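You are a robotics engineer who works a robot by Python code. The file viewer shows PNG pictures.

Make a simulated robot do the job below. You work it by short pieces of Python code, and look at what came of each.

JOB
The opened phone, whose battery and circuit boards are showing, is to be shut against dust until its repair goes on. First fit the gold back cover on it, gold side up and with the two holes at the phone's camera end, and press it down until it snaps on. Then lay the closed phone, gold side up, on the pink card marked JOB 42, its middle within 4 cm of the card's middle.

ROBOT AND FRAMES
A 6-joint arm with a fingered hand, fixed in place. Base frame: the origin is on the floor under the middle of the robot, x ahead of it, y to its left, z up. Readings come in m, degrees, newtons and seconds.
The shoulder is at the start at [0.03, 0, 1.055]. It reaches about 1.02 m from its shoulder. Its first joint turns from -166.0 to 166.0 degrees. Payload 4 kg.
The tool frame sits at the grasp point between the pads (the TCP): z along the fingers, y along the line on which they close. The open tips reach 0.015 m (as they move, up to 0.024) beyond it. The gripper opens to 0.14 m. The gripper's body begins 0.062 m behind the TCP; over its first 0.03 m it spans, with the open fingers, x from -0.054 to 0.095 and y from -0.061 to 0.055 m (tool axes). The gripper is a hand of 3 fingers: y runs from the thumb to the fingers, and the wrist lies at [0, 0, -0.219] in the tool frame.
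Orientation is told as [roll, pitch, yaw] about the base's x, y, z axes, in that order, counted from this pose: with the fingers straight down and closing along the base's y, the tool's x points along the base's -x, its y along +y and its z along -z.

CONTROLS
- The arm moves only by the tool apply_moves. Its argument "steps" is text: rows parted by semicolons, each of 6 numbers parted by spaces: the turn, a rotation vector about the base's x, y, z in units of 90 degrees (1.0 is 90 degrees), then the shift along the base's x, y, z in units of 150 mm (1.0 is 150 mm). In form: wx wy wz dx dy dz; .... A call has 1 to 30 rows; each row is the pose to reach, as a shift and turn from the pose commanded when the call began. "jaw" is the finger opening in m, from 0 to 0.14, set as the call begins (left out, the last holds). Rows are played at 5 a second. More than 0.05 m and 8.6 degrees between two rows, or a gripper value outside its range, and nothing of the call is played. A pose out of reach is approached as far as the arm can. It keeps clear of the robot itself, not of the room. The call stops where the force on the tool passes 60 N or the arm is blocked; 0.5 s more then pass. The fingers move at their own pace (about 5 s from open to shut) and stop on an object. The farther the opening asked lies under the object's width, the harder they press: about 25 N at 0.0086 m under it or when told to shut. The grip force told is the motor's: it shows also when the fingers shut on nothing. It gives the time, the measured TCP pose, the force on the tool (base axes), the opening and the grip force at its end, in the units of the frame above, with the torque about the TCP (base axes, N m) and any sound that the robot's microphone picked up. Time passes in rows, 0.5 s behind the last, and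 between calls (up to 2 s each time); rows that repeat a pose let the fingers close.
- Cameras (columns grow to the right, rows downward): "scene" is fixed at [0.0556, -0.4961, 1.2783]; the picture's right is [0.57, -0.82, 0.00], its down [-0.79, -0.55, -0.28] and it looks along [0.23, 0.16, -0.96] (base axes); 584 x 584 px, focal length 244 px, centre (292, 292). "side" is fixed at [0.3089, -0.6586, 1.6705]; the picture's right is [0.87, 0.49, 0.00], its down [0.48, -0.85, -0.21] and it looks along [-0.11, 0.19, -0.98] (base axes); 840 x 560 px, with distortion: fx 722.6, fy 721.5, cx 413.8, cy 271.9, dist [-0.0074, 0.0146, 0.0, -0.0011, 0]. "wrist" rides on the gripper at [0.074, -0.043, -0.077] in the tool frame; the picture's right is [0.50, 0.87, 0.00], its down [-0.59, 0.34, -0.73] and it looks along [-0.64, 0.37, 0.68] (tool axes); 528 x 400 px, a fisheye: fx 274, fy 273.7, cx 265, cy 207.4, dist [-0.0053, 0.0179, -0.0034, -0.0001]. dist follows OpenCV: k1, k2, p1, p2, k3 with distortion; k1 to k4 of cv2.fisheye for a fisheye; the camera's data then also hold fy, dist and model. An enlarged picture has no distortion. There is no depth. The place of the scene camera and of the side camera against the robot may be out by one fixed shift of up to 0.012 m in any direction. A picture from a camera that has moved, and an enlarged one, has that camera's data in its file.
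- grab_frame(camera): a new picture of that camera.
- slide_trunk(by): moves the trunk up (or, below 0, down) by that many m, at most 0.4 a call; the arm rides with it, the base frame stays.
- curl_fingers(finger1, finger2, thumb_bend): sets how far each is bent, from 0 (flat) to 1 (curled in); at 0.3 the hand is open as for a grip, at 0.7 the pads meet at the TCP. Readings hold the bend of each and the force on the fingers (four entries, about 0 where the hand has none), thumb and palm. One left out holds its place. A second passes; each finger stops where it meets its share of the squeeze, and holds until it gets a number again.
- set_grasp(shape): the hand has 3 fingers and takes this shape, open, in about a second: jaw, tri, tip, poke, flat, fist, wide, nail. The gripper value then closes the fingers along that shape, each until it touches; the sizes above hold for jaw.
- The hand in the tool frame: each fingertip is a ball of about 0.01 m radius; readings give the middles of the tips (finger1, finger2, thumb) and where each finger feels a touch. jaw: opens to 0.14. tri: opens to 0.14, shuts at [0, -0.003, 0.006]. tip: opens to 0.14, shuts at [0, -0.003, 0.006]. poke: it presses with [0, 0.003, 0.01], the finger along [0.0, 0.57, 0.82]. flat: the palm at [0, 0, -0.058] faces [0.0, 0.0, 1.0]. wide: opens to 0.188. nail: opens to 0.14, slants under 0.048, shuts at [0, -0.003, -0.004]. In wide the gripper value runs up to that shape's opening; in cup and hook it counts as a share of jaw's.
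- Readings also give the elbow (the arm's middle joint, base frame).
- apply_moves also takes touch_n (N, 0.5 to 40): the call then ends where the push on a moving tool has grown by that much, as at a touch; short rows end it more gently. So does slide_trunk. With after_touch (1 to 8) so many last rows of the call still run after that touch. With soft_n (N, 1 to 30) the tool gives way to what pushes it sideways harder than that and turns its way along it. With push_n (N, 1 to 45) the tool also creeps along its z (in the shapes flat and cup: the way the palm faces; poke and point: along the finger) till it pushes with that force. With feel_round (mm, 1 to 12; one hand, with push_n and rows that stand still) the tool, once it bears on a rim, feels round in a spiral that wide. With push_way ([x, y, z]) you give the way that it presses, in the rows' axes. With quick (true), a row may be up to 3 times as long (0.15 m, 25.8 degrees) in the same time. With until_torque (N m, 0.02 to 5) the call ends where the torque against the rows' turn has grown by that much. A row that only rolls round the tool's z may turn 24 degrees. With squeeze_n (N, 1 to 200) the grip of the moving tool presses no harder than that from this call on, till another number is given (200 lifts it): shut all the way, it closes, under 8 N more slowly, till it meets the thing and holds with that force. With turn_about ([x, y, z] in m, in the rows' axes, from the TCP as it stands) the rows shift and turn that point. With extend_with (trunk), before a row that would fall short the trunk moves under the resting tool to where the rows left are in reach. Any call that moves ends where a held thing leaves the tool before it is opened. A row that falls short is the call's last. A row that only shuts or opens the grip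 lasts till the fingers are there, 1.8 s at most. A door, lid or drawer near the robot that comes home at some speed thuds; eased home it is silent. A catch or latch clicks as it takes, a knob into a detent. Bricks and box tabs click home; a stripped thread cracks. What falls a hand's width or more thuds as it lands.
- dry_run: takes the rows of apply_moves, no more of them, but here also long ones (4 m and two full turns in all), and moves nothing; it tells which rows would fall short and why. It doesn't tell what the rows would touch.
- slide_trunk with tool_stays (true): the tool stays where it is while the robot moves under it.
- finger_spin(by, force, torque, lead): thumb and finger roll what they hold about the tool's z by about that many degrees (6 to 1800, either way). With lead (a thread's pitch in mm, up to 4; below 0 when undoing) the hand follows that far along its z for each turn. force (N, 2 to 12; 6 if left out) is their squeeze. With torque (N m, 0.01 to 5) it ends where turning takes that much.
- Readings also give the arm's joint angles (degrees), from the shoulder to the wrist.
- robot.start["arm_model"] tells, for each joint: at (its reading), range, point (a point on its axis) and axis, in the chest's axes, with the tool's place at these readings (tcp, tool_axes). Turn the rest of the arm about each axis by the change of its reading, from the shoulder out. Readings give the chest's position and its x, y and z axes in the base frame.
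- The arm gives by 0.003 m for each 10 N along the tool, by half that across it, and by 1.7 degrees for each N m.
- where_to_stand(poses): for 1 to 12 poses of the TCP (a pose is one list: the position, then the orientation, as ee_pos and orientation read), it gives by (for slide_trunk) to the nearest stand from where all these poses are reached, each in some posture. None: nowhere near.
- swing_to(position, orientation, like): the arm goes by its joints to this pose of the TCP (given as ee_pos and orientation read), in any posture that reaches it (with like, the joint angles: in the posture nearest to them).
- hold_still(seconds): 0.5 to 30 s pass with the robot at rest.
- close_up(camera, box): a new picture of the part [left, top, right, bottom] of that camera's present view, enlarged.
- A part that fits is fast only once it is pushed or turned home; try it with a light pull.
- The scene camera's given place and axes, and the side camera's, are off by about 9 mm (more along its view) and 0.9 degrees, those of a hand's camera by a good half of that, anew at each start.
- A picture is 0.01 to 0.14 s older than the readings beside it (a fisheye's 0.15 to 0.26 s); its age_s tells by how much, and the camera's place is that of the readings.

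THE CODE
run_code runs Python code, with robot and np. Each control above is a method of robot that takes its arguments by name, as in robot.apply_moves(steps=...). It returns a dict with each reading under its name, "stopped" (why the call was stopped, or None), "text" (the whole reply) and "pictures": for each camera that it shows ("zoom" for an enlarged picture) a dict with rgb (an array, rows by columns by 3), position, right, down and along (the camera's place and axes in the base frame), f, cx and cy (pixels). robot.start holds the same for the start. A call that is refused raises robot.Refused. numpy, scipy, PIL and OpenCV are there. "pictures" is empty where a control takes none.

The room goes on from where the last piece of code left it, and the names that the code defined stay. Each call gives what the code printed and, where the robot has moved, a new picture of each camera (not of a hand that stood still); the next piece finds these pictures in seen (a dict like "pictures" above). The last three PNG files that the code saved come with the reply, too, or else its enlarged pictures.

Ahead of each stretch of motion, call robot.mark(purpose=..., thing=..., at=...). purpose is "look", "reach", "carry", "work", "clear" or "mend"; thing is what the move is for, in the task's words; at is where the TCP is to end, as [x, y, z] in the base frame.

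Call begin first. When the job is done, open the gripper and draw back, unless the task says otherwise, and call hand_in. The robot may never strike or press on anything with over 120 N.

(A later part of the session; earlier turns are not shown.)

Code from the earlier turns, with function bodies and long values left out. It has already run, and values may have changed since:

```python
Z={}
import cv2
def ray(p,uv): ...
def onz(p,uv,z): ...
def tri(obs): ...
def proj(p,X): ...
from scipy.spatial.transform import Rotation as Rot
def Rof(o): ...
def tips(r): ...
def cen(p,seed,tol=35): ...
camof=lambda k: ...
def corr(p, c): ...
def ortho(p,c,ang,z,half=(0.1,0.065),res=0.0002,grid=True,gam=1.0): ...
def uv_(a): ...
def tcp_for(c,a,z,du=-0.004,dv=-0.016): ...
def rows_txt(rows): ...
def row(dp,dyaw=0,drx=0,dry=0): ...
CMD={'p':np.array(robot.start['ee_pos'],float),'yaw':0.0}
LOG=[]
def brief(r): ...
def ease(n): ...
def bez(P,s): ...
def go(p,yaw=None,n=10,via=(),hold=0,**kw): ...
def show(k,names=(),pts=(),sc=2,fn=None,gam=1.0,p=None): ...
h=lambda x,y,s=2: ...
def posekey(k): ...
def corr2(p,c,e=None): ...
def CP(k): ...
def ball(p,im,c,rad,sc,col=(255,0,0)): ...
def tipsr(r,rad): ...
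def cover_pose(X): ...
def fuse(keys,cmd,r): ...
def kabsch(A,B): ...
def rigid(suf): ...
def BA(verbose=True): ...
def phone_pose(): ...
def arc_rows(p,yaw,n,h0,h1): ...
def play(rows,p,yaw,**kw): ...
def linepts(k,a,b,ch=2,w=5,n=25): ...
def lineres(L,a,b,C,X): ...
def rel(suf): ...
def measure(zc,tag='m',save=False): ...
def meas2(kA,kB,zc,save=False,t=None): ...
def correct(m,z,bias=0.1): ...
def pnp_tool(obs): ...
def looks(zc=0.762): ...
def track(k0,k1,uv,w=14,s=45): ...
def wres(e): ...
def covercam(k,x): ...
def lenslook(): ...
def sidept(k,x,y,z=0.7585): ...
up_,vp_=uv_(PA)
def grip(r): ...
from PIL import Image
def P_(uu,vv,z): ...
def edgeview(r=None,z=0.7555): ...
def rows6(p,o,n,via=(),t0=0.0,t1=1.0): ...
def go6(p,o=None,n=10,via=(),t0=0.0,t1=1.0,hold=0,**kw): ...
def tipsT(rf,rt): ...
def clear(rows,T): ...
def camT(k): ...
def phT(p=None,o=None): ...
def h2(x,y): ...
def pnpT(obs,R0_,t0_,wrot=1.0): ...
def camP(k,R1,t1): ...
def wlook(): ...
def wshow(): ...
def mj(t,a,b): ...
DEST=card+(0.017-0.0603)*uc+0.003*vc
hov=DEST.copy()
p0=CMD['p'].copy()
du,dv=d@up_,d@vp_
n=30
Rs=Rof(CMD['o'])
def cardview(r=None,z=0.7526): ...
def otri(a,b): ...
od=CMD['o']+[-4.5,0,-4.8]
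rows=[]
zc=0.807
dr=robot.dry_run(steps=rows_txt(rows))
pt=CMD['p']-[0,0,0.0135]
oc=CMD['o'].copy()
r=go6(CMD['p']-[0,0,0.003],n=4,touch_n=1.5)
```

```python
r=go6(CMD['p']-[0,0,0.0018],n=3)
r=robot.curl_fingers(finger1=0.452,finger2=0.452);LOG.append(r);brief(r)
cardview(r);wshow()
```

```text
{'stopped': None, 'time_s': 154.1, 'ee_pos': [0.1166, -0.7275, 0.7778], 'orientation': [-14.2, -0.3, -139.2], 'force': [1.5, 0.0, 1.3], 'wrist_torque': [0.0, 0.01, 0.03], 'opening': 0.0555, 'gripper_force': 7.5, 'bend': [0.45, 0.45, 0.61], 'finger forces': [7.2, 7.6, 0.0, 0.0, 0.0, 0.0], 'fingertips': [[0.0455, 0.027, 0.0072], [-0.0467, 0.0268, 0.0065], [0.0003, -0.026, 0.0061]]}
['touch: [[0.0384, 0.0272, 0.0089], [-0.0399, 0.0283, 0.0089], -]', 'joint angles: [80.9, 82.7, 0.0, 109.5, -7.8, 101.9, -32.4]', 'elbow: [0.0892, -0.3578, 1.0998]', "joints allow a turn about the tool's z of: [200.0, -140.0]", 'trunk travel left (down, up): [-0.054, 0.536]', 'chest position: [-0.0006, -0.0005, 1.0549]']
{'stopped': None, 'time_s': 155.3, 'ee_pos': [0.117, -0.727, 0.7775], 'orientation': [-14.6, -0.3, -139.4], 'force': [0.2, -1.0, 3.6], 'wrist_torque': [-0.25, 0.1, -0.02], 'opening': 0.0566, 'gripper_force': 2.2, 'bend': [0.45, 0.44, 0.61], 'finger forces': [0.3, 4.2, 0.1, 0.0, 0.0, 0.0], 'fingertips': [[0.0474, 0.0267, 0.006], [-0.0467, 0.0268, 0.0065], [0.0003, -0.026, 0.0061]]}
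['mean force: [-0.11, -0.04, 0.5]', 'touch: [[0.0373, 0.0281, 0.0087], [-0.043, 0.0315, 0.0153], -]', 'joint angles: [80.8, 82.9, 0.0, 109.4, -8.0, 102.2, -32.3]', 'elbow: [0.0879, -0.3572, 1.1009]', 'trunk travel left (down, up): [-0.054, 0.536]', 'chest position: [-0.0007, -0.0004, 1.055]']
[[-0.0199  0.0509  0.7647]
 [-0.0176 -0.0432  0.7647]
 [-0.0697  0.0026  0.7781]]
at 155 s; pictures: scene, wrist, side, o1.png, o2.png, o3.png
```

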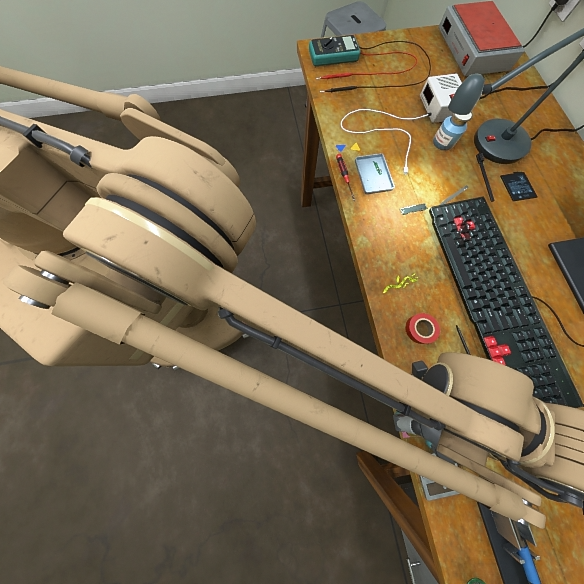

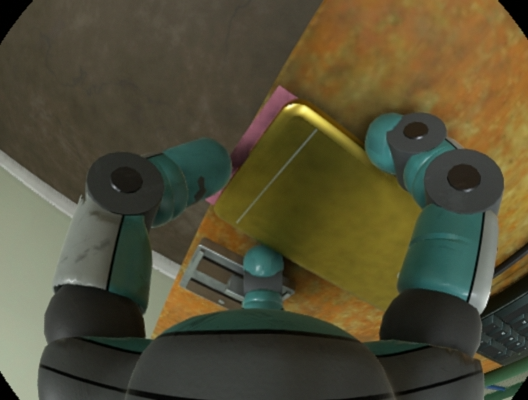

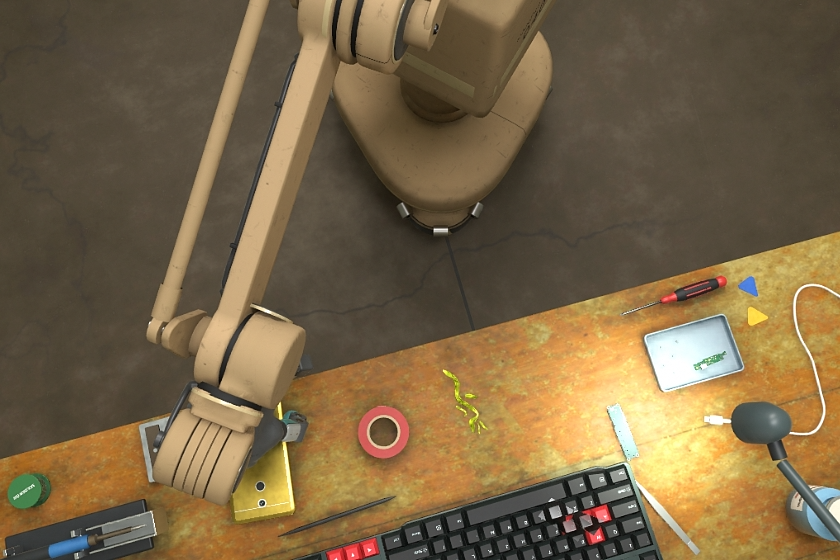

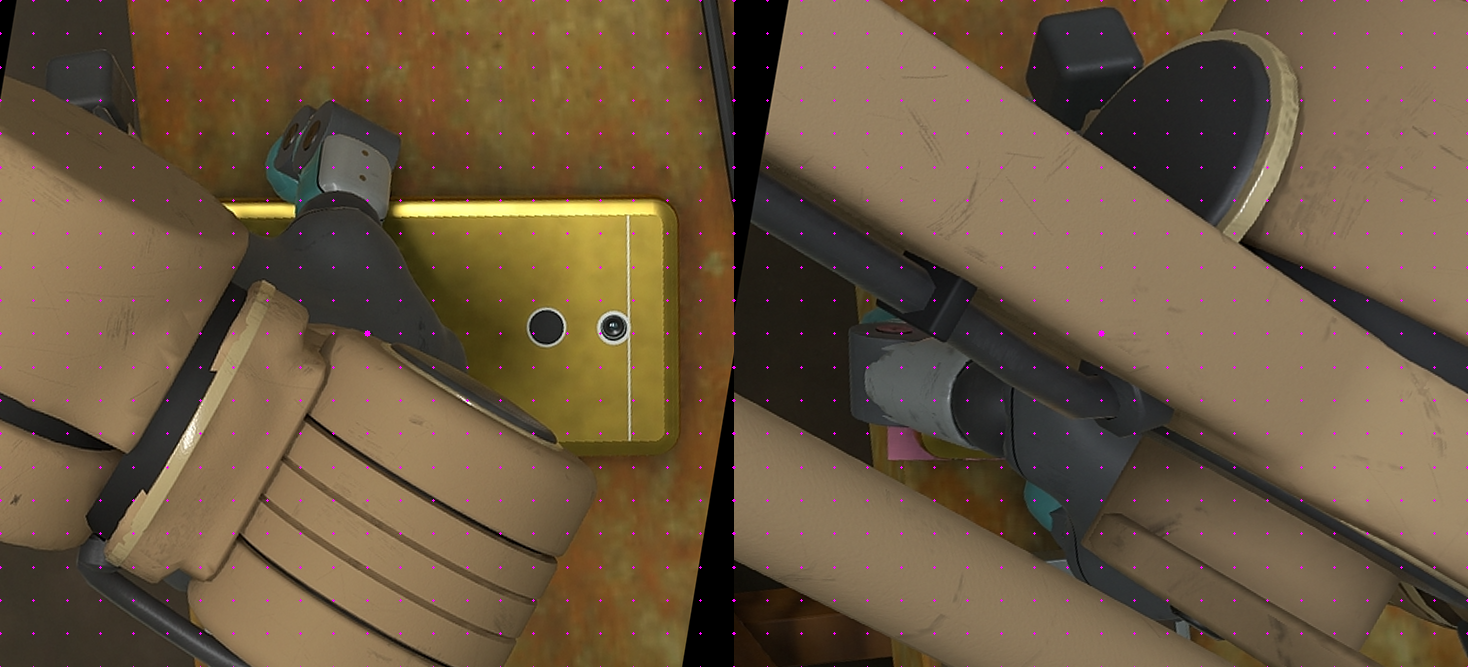

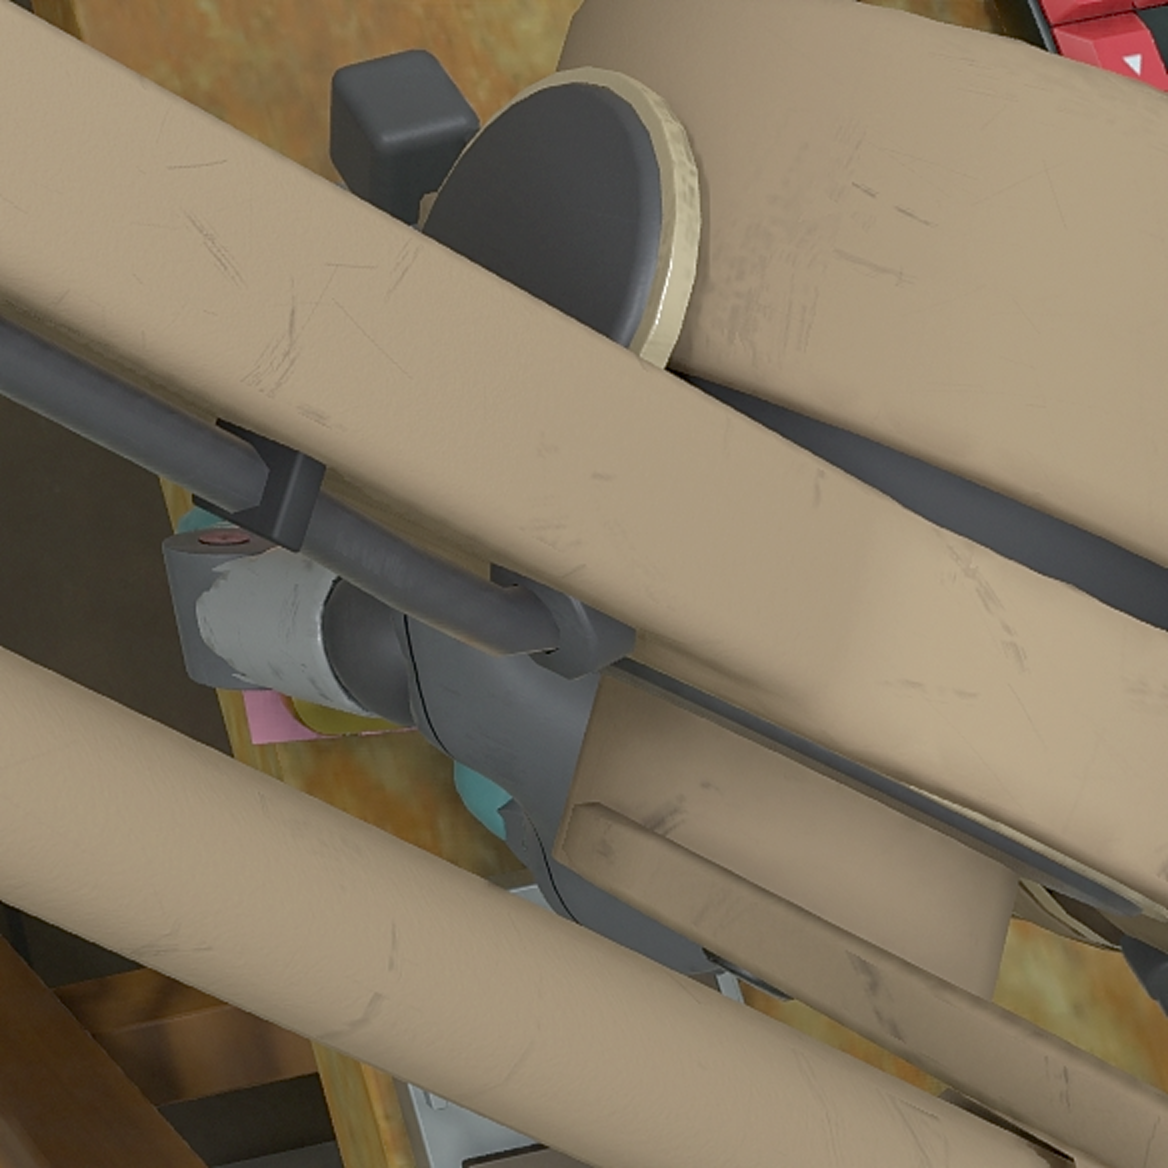

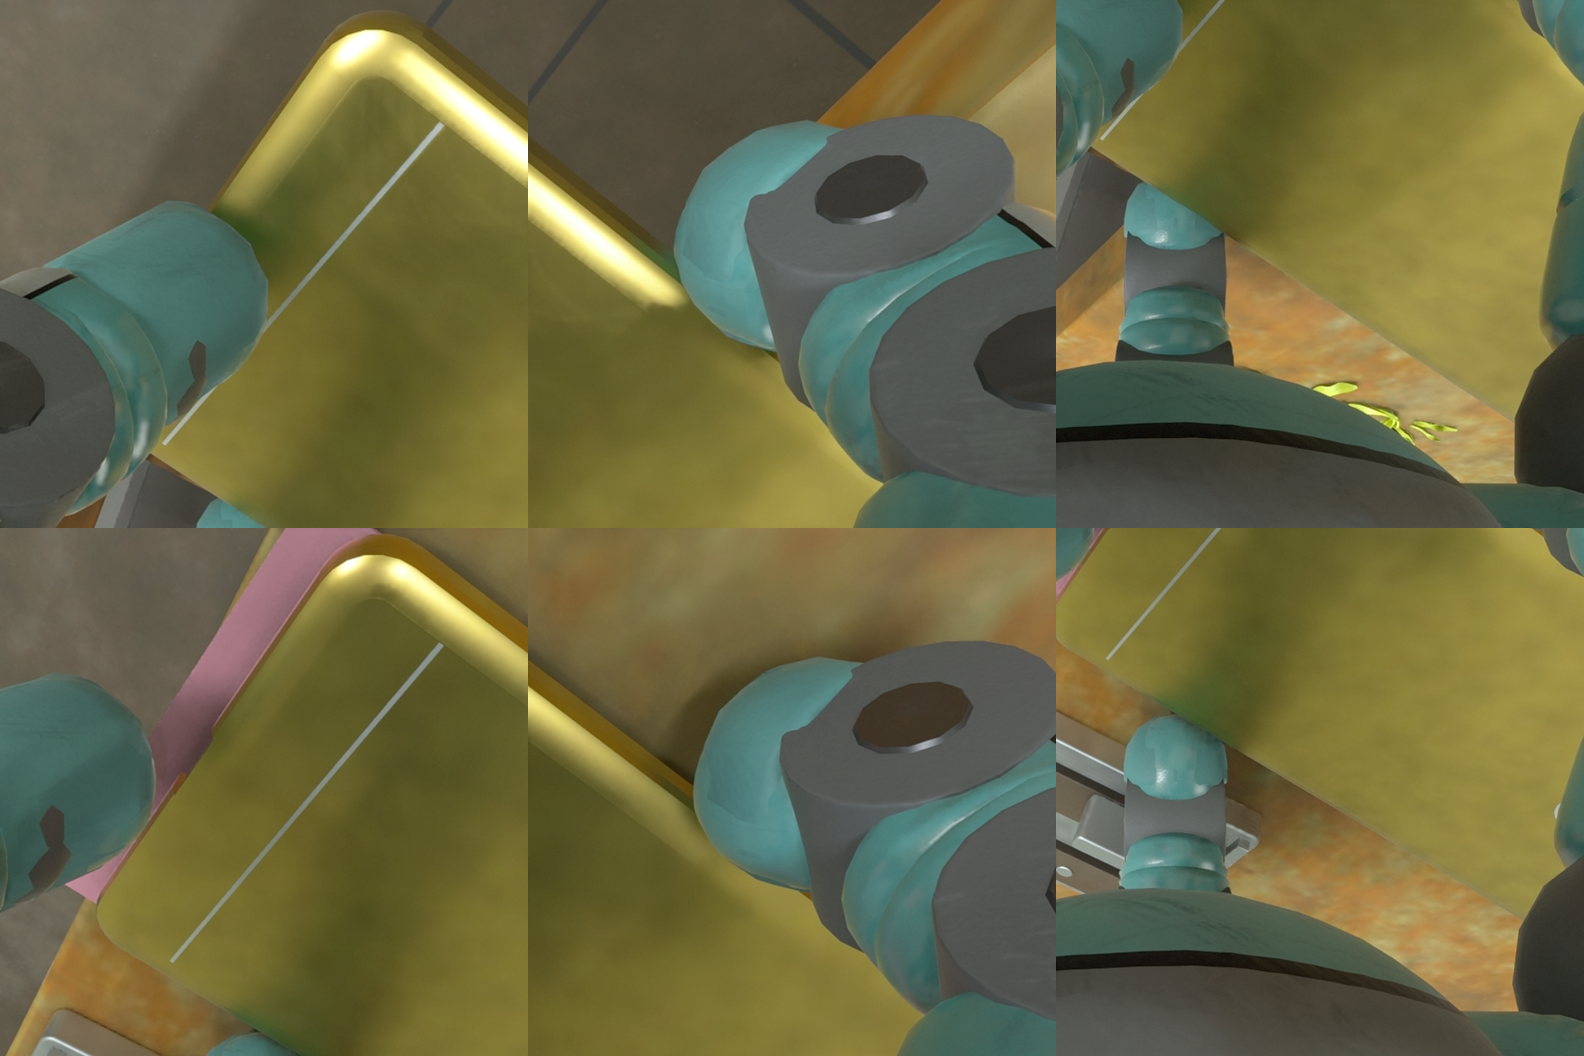

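```python
END=np.array([0.26,-0.46,0.90])
robot.mark(purpose='clear',thing='closed phone',at=[float(x) for x in END])
r=robot.curl_fingers(finger1=0.41,finger2=0.42,thumb_bend=0.42);LOG.append(r);brief(r)
pu=CMD['p']+[0,0,0.045]
r=go6(pu,n=7)
cardview(r);wshow()
```

```text
{'stopped': None, 'time_s': 156.6, 'ee_pos': [0.1167, -0.7275, 0.778], 'orientation': [-14.5, -0.5, -139.4], 'force': [-0.3, -0.5, 4.7], 'wrist_torque': [-0.27, 0.08, -0.05], 'opening': 0.081, 'gripper_force': 1.7, 'bend': [0.47, 0.41, 0.42], 'finger forces': [0.0, 4.0, 0.0, 0.1, 0.1, 0.1], 'fingertips': [[0.0451, 0.0259, 0.0061], [-0.0536, 0.0299, 0.0067], [0.0002, -0.059, 0.0067]]}
['mean force: [-0.24, -0.48, 3.09]', 'touch: [-, [-0.0523, 0.0367, 0.0177], -]', 'joint angles: [80.8, 82.9, 0.0, 109.3, -8.1, 102.1, -32.3]', 'elbow: [0.0879, -0.3572, 1.1009]', 'trunk travel left (down, up): [-0.054, 0.536]', 'chest position: [-0.0007, -0.0004, 1.055]']
{'stopped': None, 'time_s': 158.6, 'ee_pos': [0.1166, -0.7266, 0.8201], 'orientation': [-14.8, -0.1, -139.3], 'force': [0.0, 0.2, -0.6], 'wrist_torque': [0.01, -0.05, 0.02], 'opening': 0.0898, 'gripper_force': 0.0, 'bend': [0.41, 0.42, 0.42], 'finger forces': [0.0, 0.0, 0.0, 0.0, 0.0, 0.1], 'fingertips': [[0.0538, 0.0307, 0.0064], [-0.0518, 0.0304, 0.0058], [0.0002, -0.059, 0.0067]]}
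['joint angles: [80.9, 78.5, 0.0, 106.4, -8.0, 102.4, -32.4]', 'elbow: [0.0858, -0.3525, 1.1277]', "joints allow a turn about the tool's z of: [200.0, -140.0]", 'trunk travel left (down, up): [-0.054, 0.536]', 'chest position: [-0.0006, -0.0005, 1.0549]']
[[-0.017   0.0574  0.806 ]
 [-0.0143 -0.0481  0.8068]
 [-0.1023  0.0016  0.8287]]
at 159 s; pictures: scene, wrist, side, o1.png, o2.png, o3.png
```

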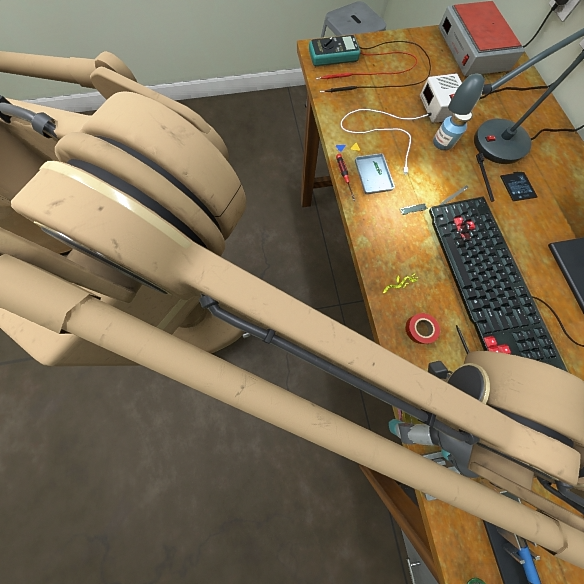

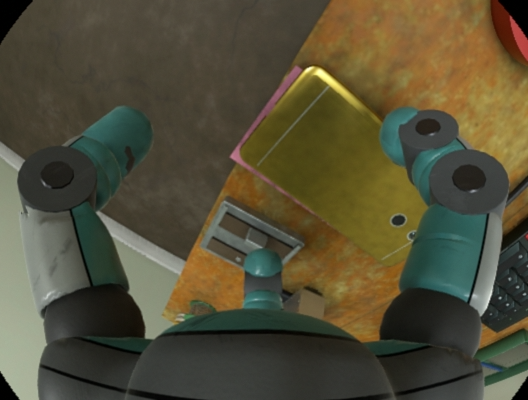

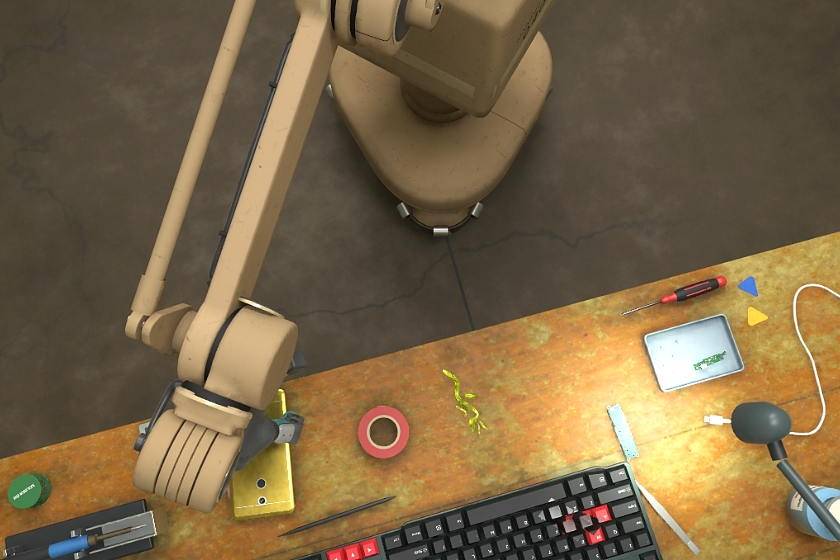

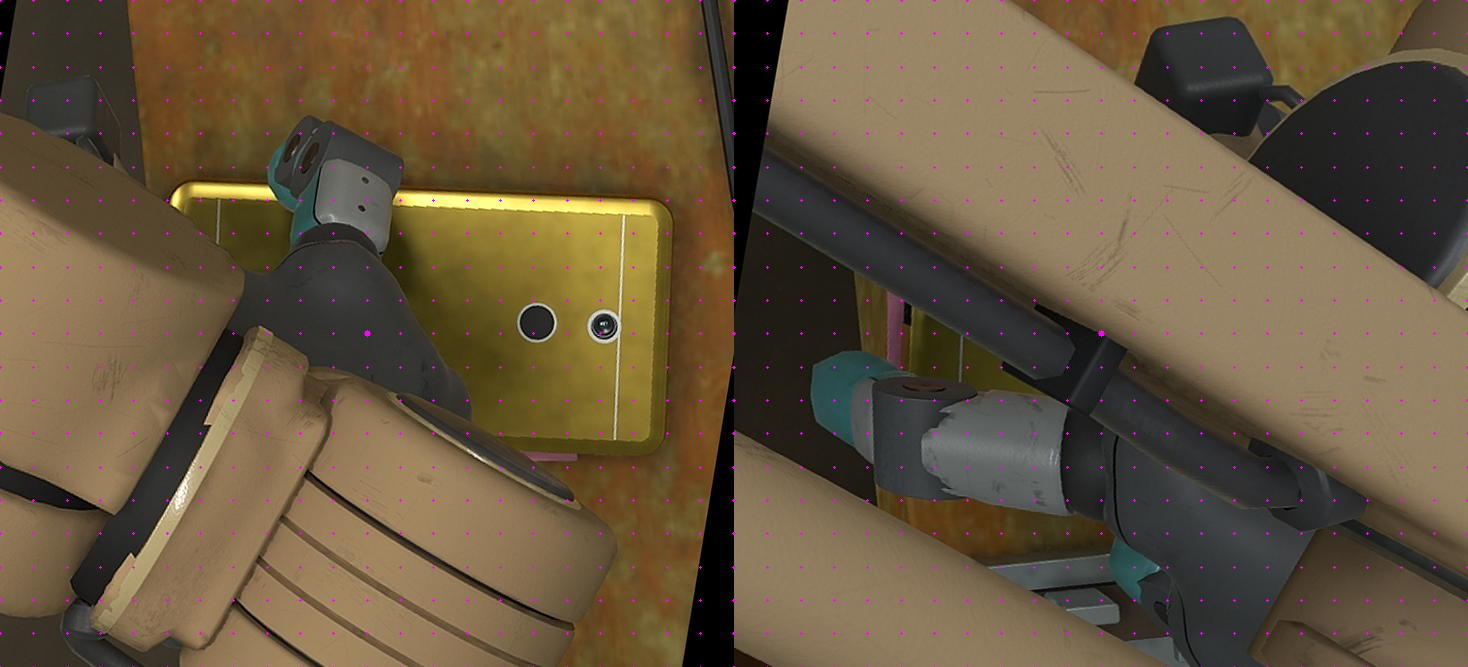

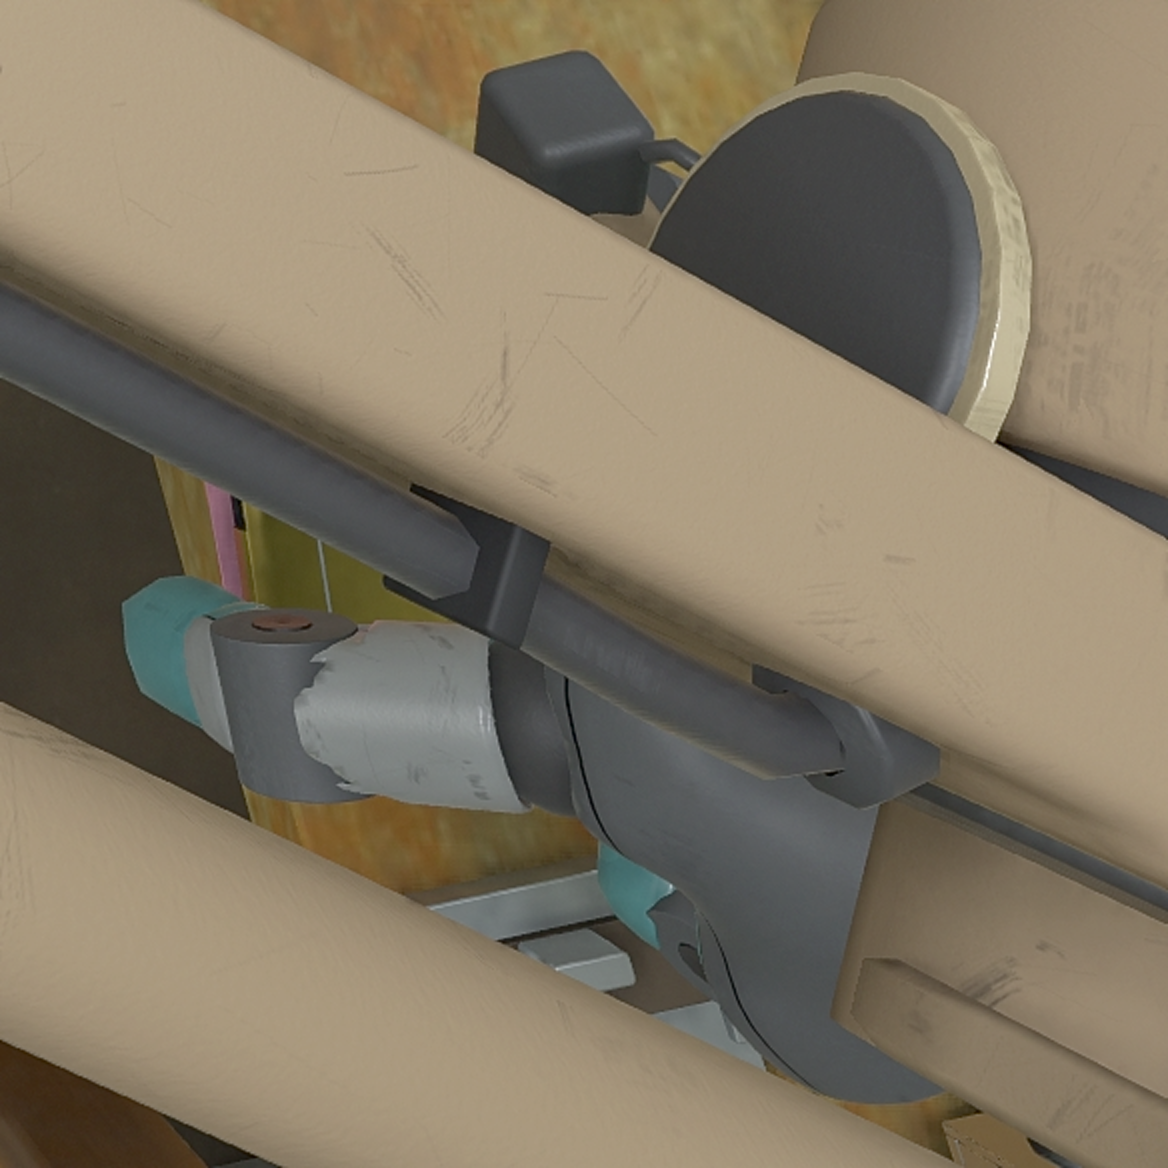

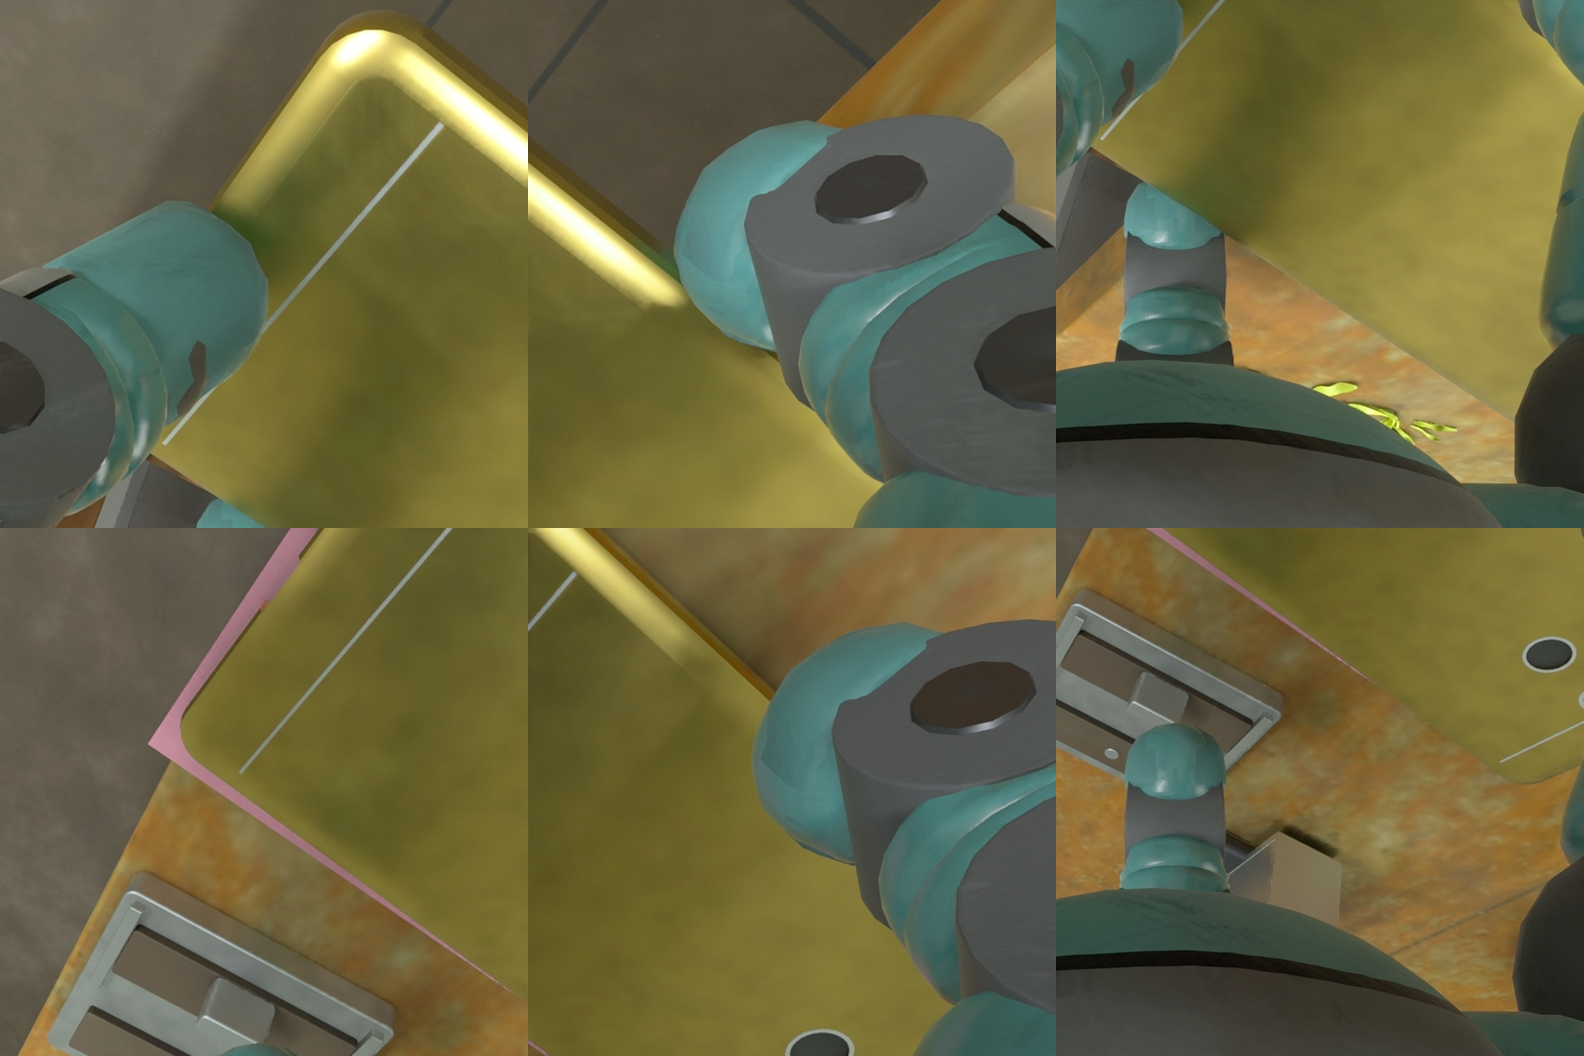

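```python
END=np.array([0.23,-0.54,0.88])
robot.mark(purpose='clear',thing='closed phone',at=[float(x) for x in END])
oe=np.array([0,0,CMD['o'][2]]);via=[CMD['p']+[0.005,0.01,0.05]]
dr=robot.dry_run(steps=rows_txt(rows6(END,oe,14,via)));print(dr['text'])
r=go6(END,oe,14,via,jaw=0.14)
cardview(r,z=0.7606)
Z['sideF']=robot.grab_frame(camera='side')['pictures']['side'];Z['sceneF']=robot.grab_frame(camera='scene')['pictures']['scene']
A=np.vstack([Z['side0']['rgb'][220:],Z['sideF']['rgb'][220:]])
B=np.hstack([Z['scene0']['rgb'][:,290:],Z['sceneF']['rgb'][:,290:]]);B=cv2.resize(B,(685,680))
Image.fromarray(np.hstack([A,B])).save('o3.png')
```

```text
every row is in reach
fingertips at the last pose, as now bent (base frame): [[0.291, -0.529, 0.873], [0.21, -0.597, 0.873], [0.192, -0.495, 0.873]]
{'stopped': None, 'time_s': 161.7, 'ee_pos': [0.23, -0.54, 0.8783], 'orientation': [0.0, 0.0, -139.2], 'force': [-0.2, 0.2, 0.3], 'wrist_torque': [-0.01, -0.02, 0.01], 'opening': 0.1391, 'gripper_force': 0.1, 'bend': [0.3, 0.31, 0.3], 'finger forces': [0.0, 0.1, 0.0, 0.0, 0.0, 0.0], 'fingertips': [[0.0687, 0.0406, 0.0056], [-0.0699, 0.0398, 0.0045], [0.0004, -0.0816, 0.0061]]}
['joint angles: [69.6, 40.3, 0.0, 134.2, 0.0, 90.1, -20.3]', 'elbow: [0.1114, -0.2226, 1.331]', "joints allow a turn about the tool's z of: [190.0, -150.0]", 'trunk travel left (down, up): [-0.054, 0.536]', 'chest position: [-0.0005, -0.0006, 1.0549]']
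[[-0.078   0.2785  0.8727]
 [-0.0748  0.14    0.8738]
 [-0.1982  0.2068  0.8722]]
at 162 s; pictures: scene, wrist, side, o1.png, o2.png, o3.png
```

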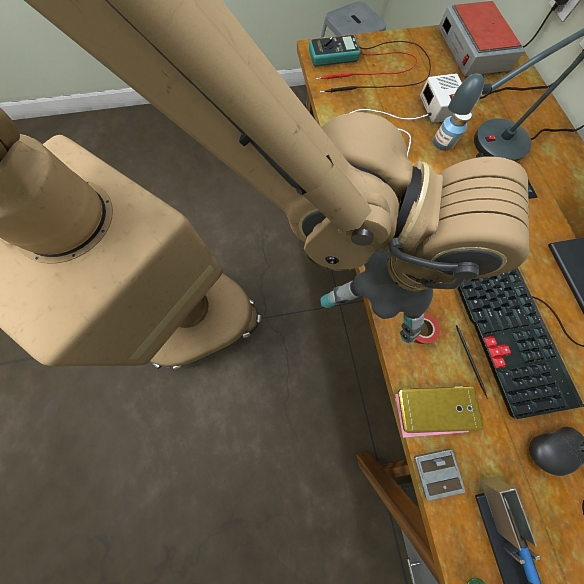

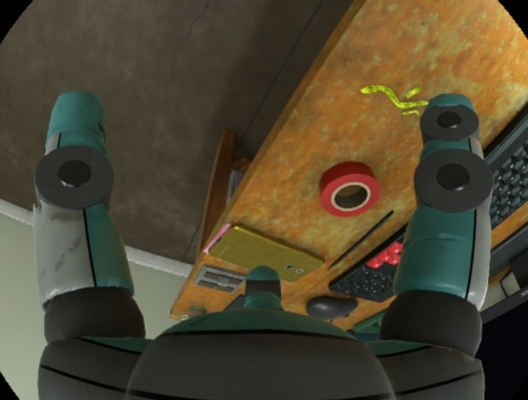

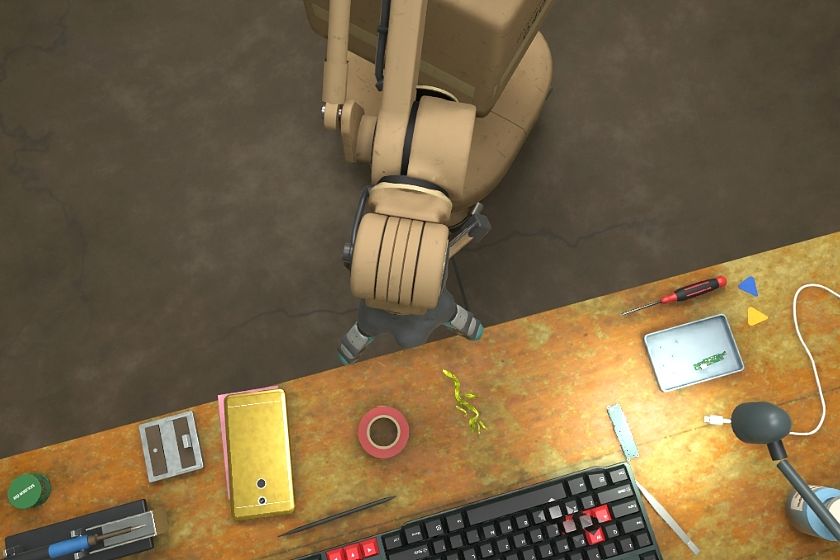

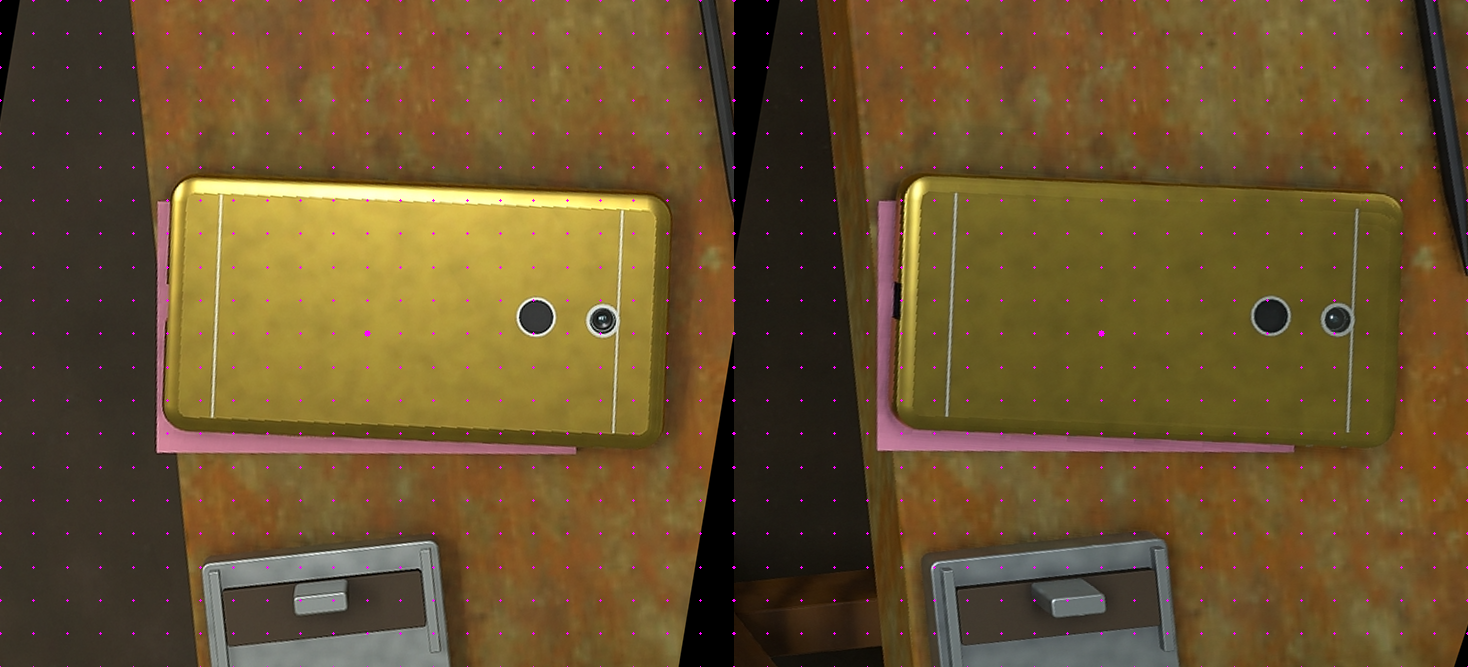

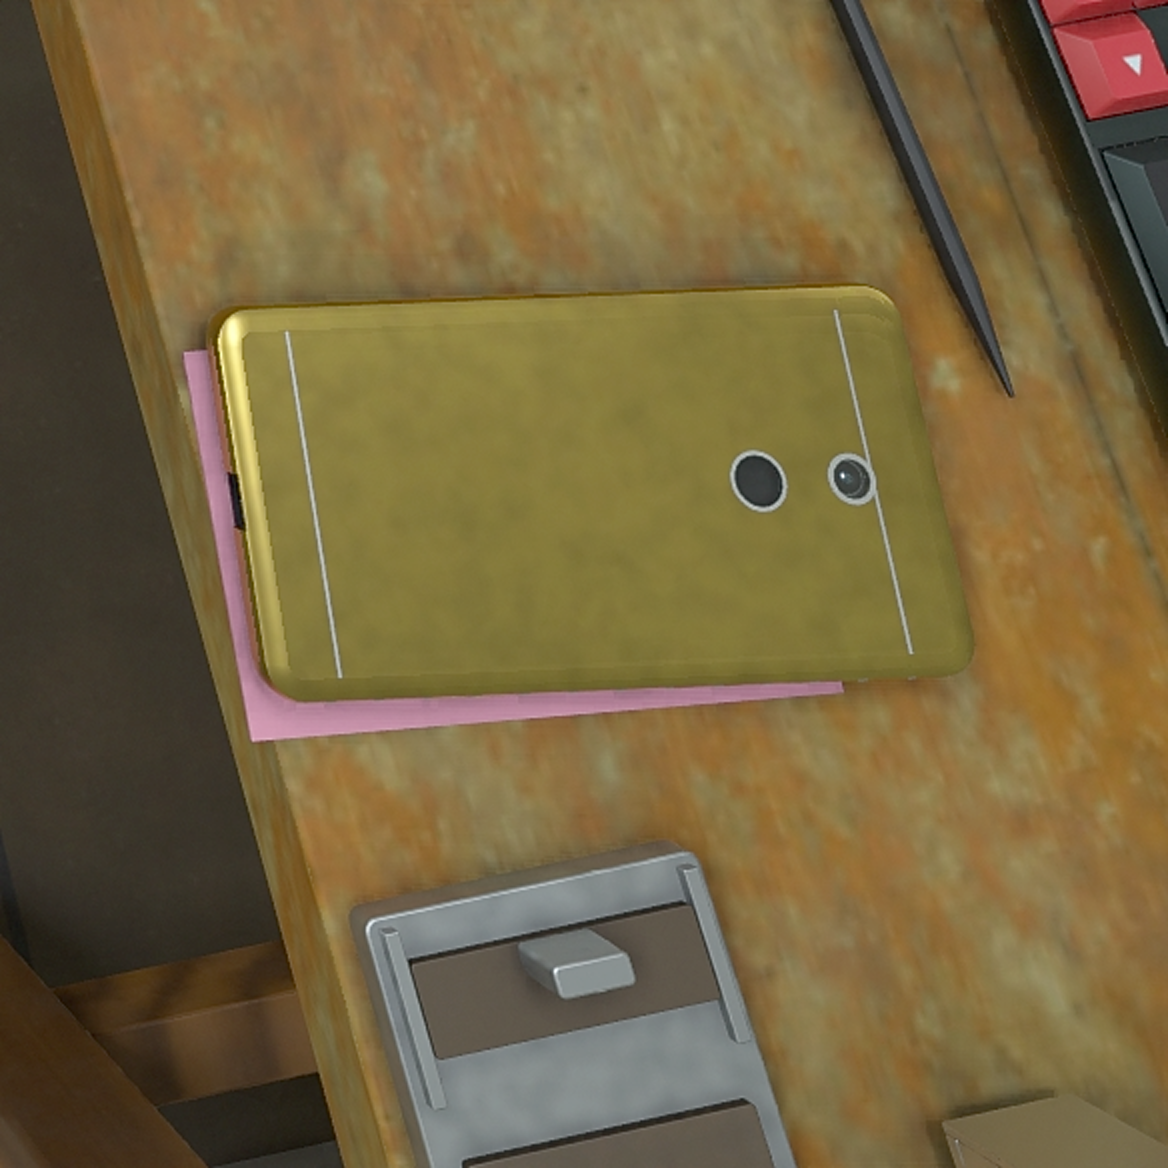

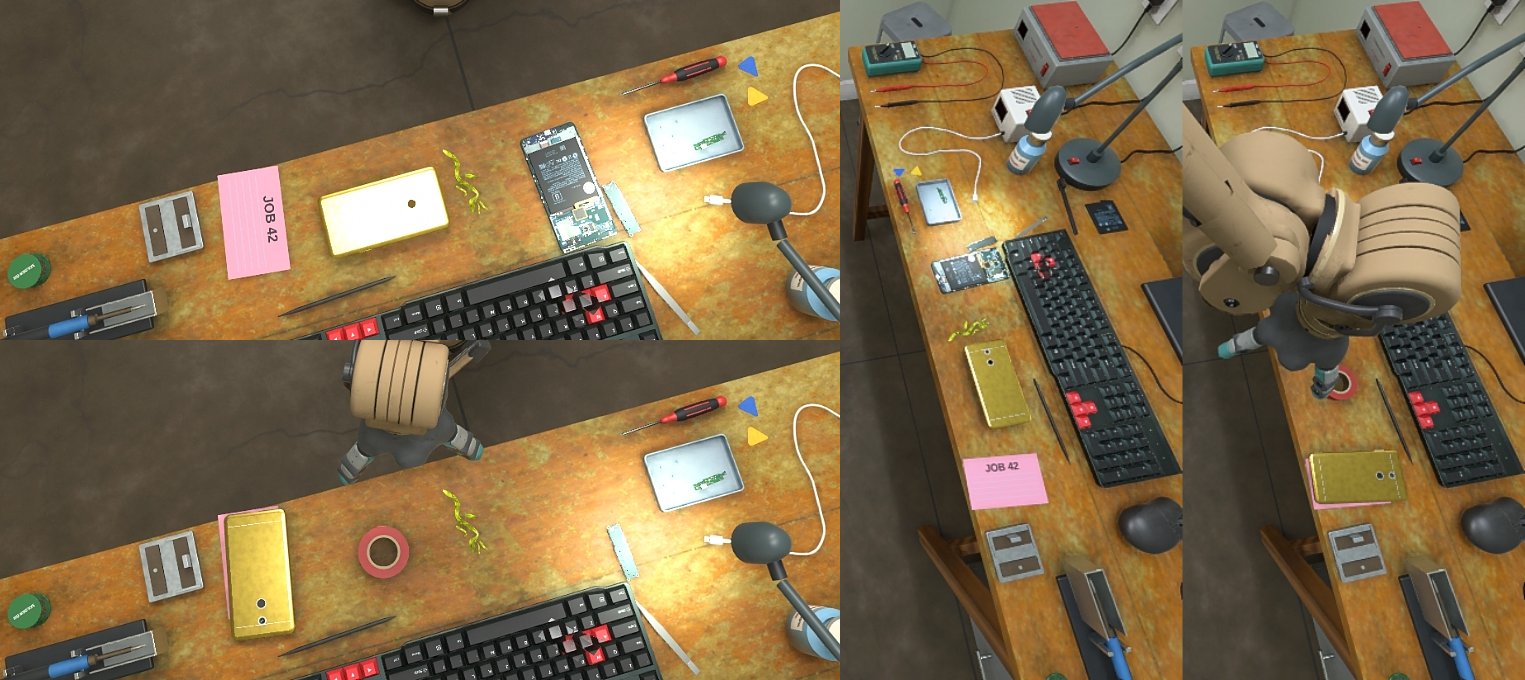

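Request:
hand_in()

```text
Handed in.
```

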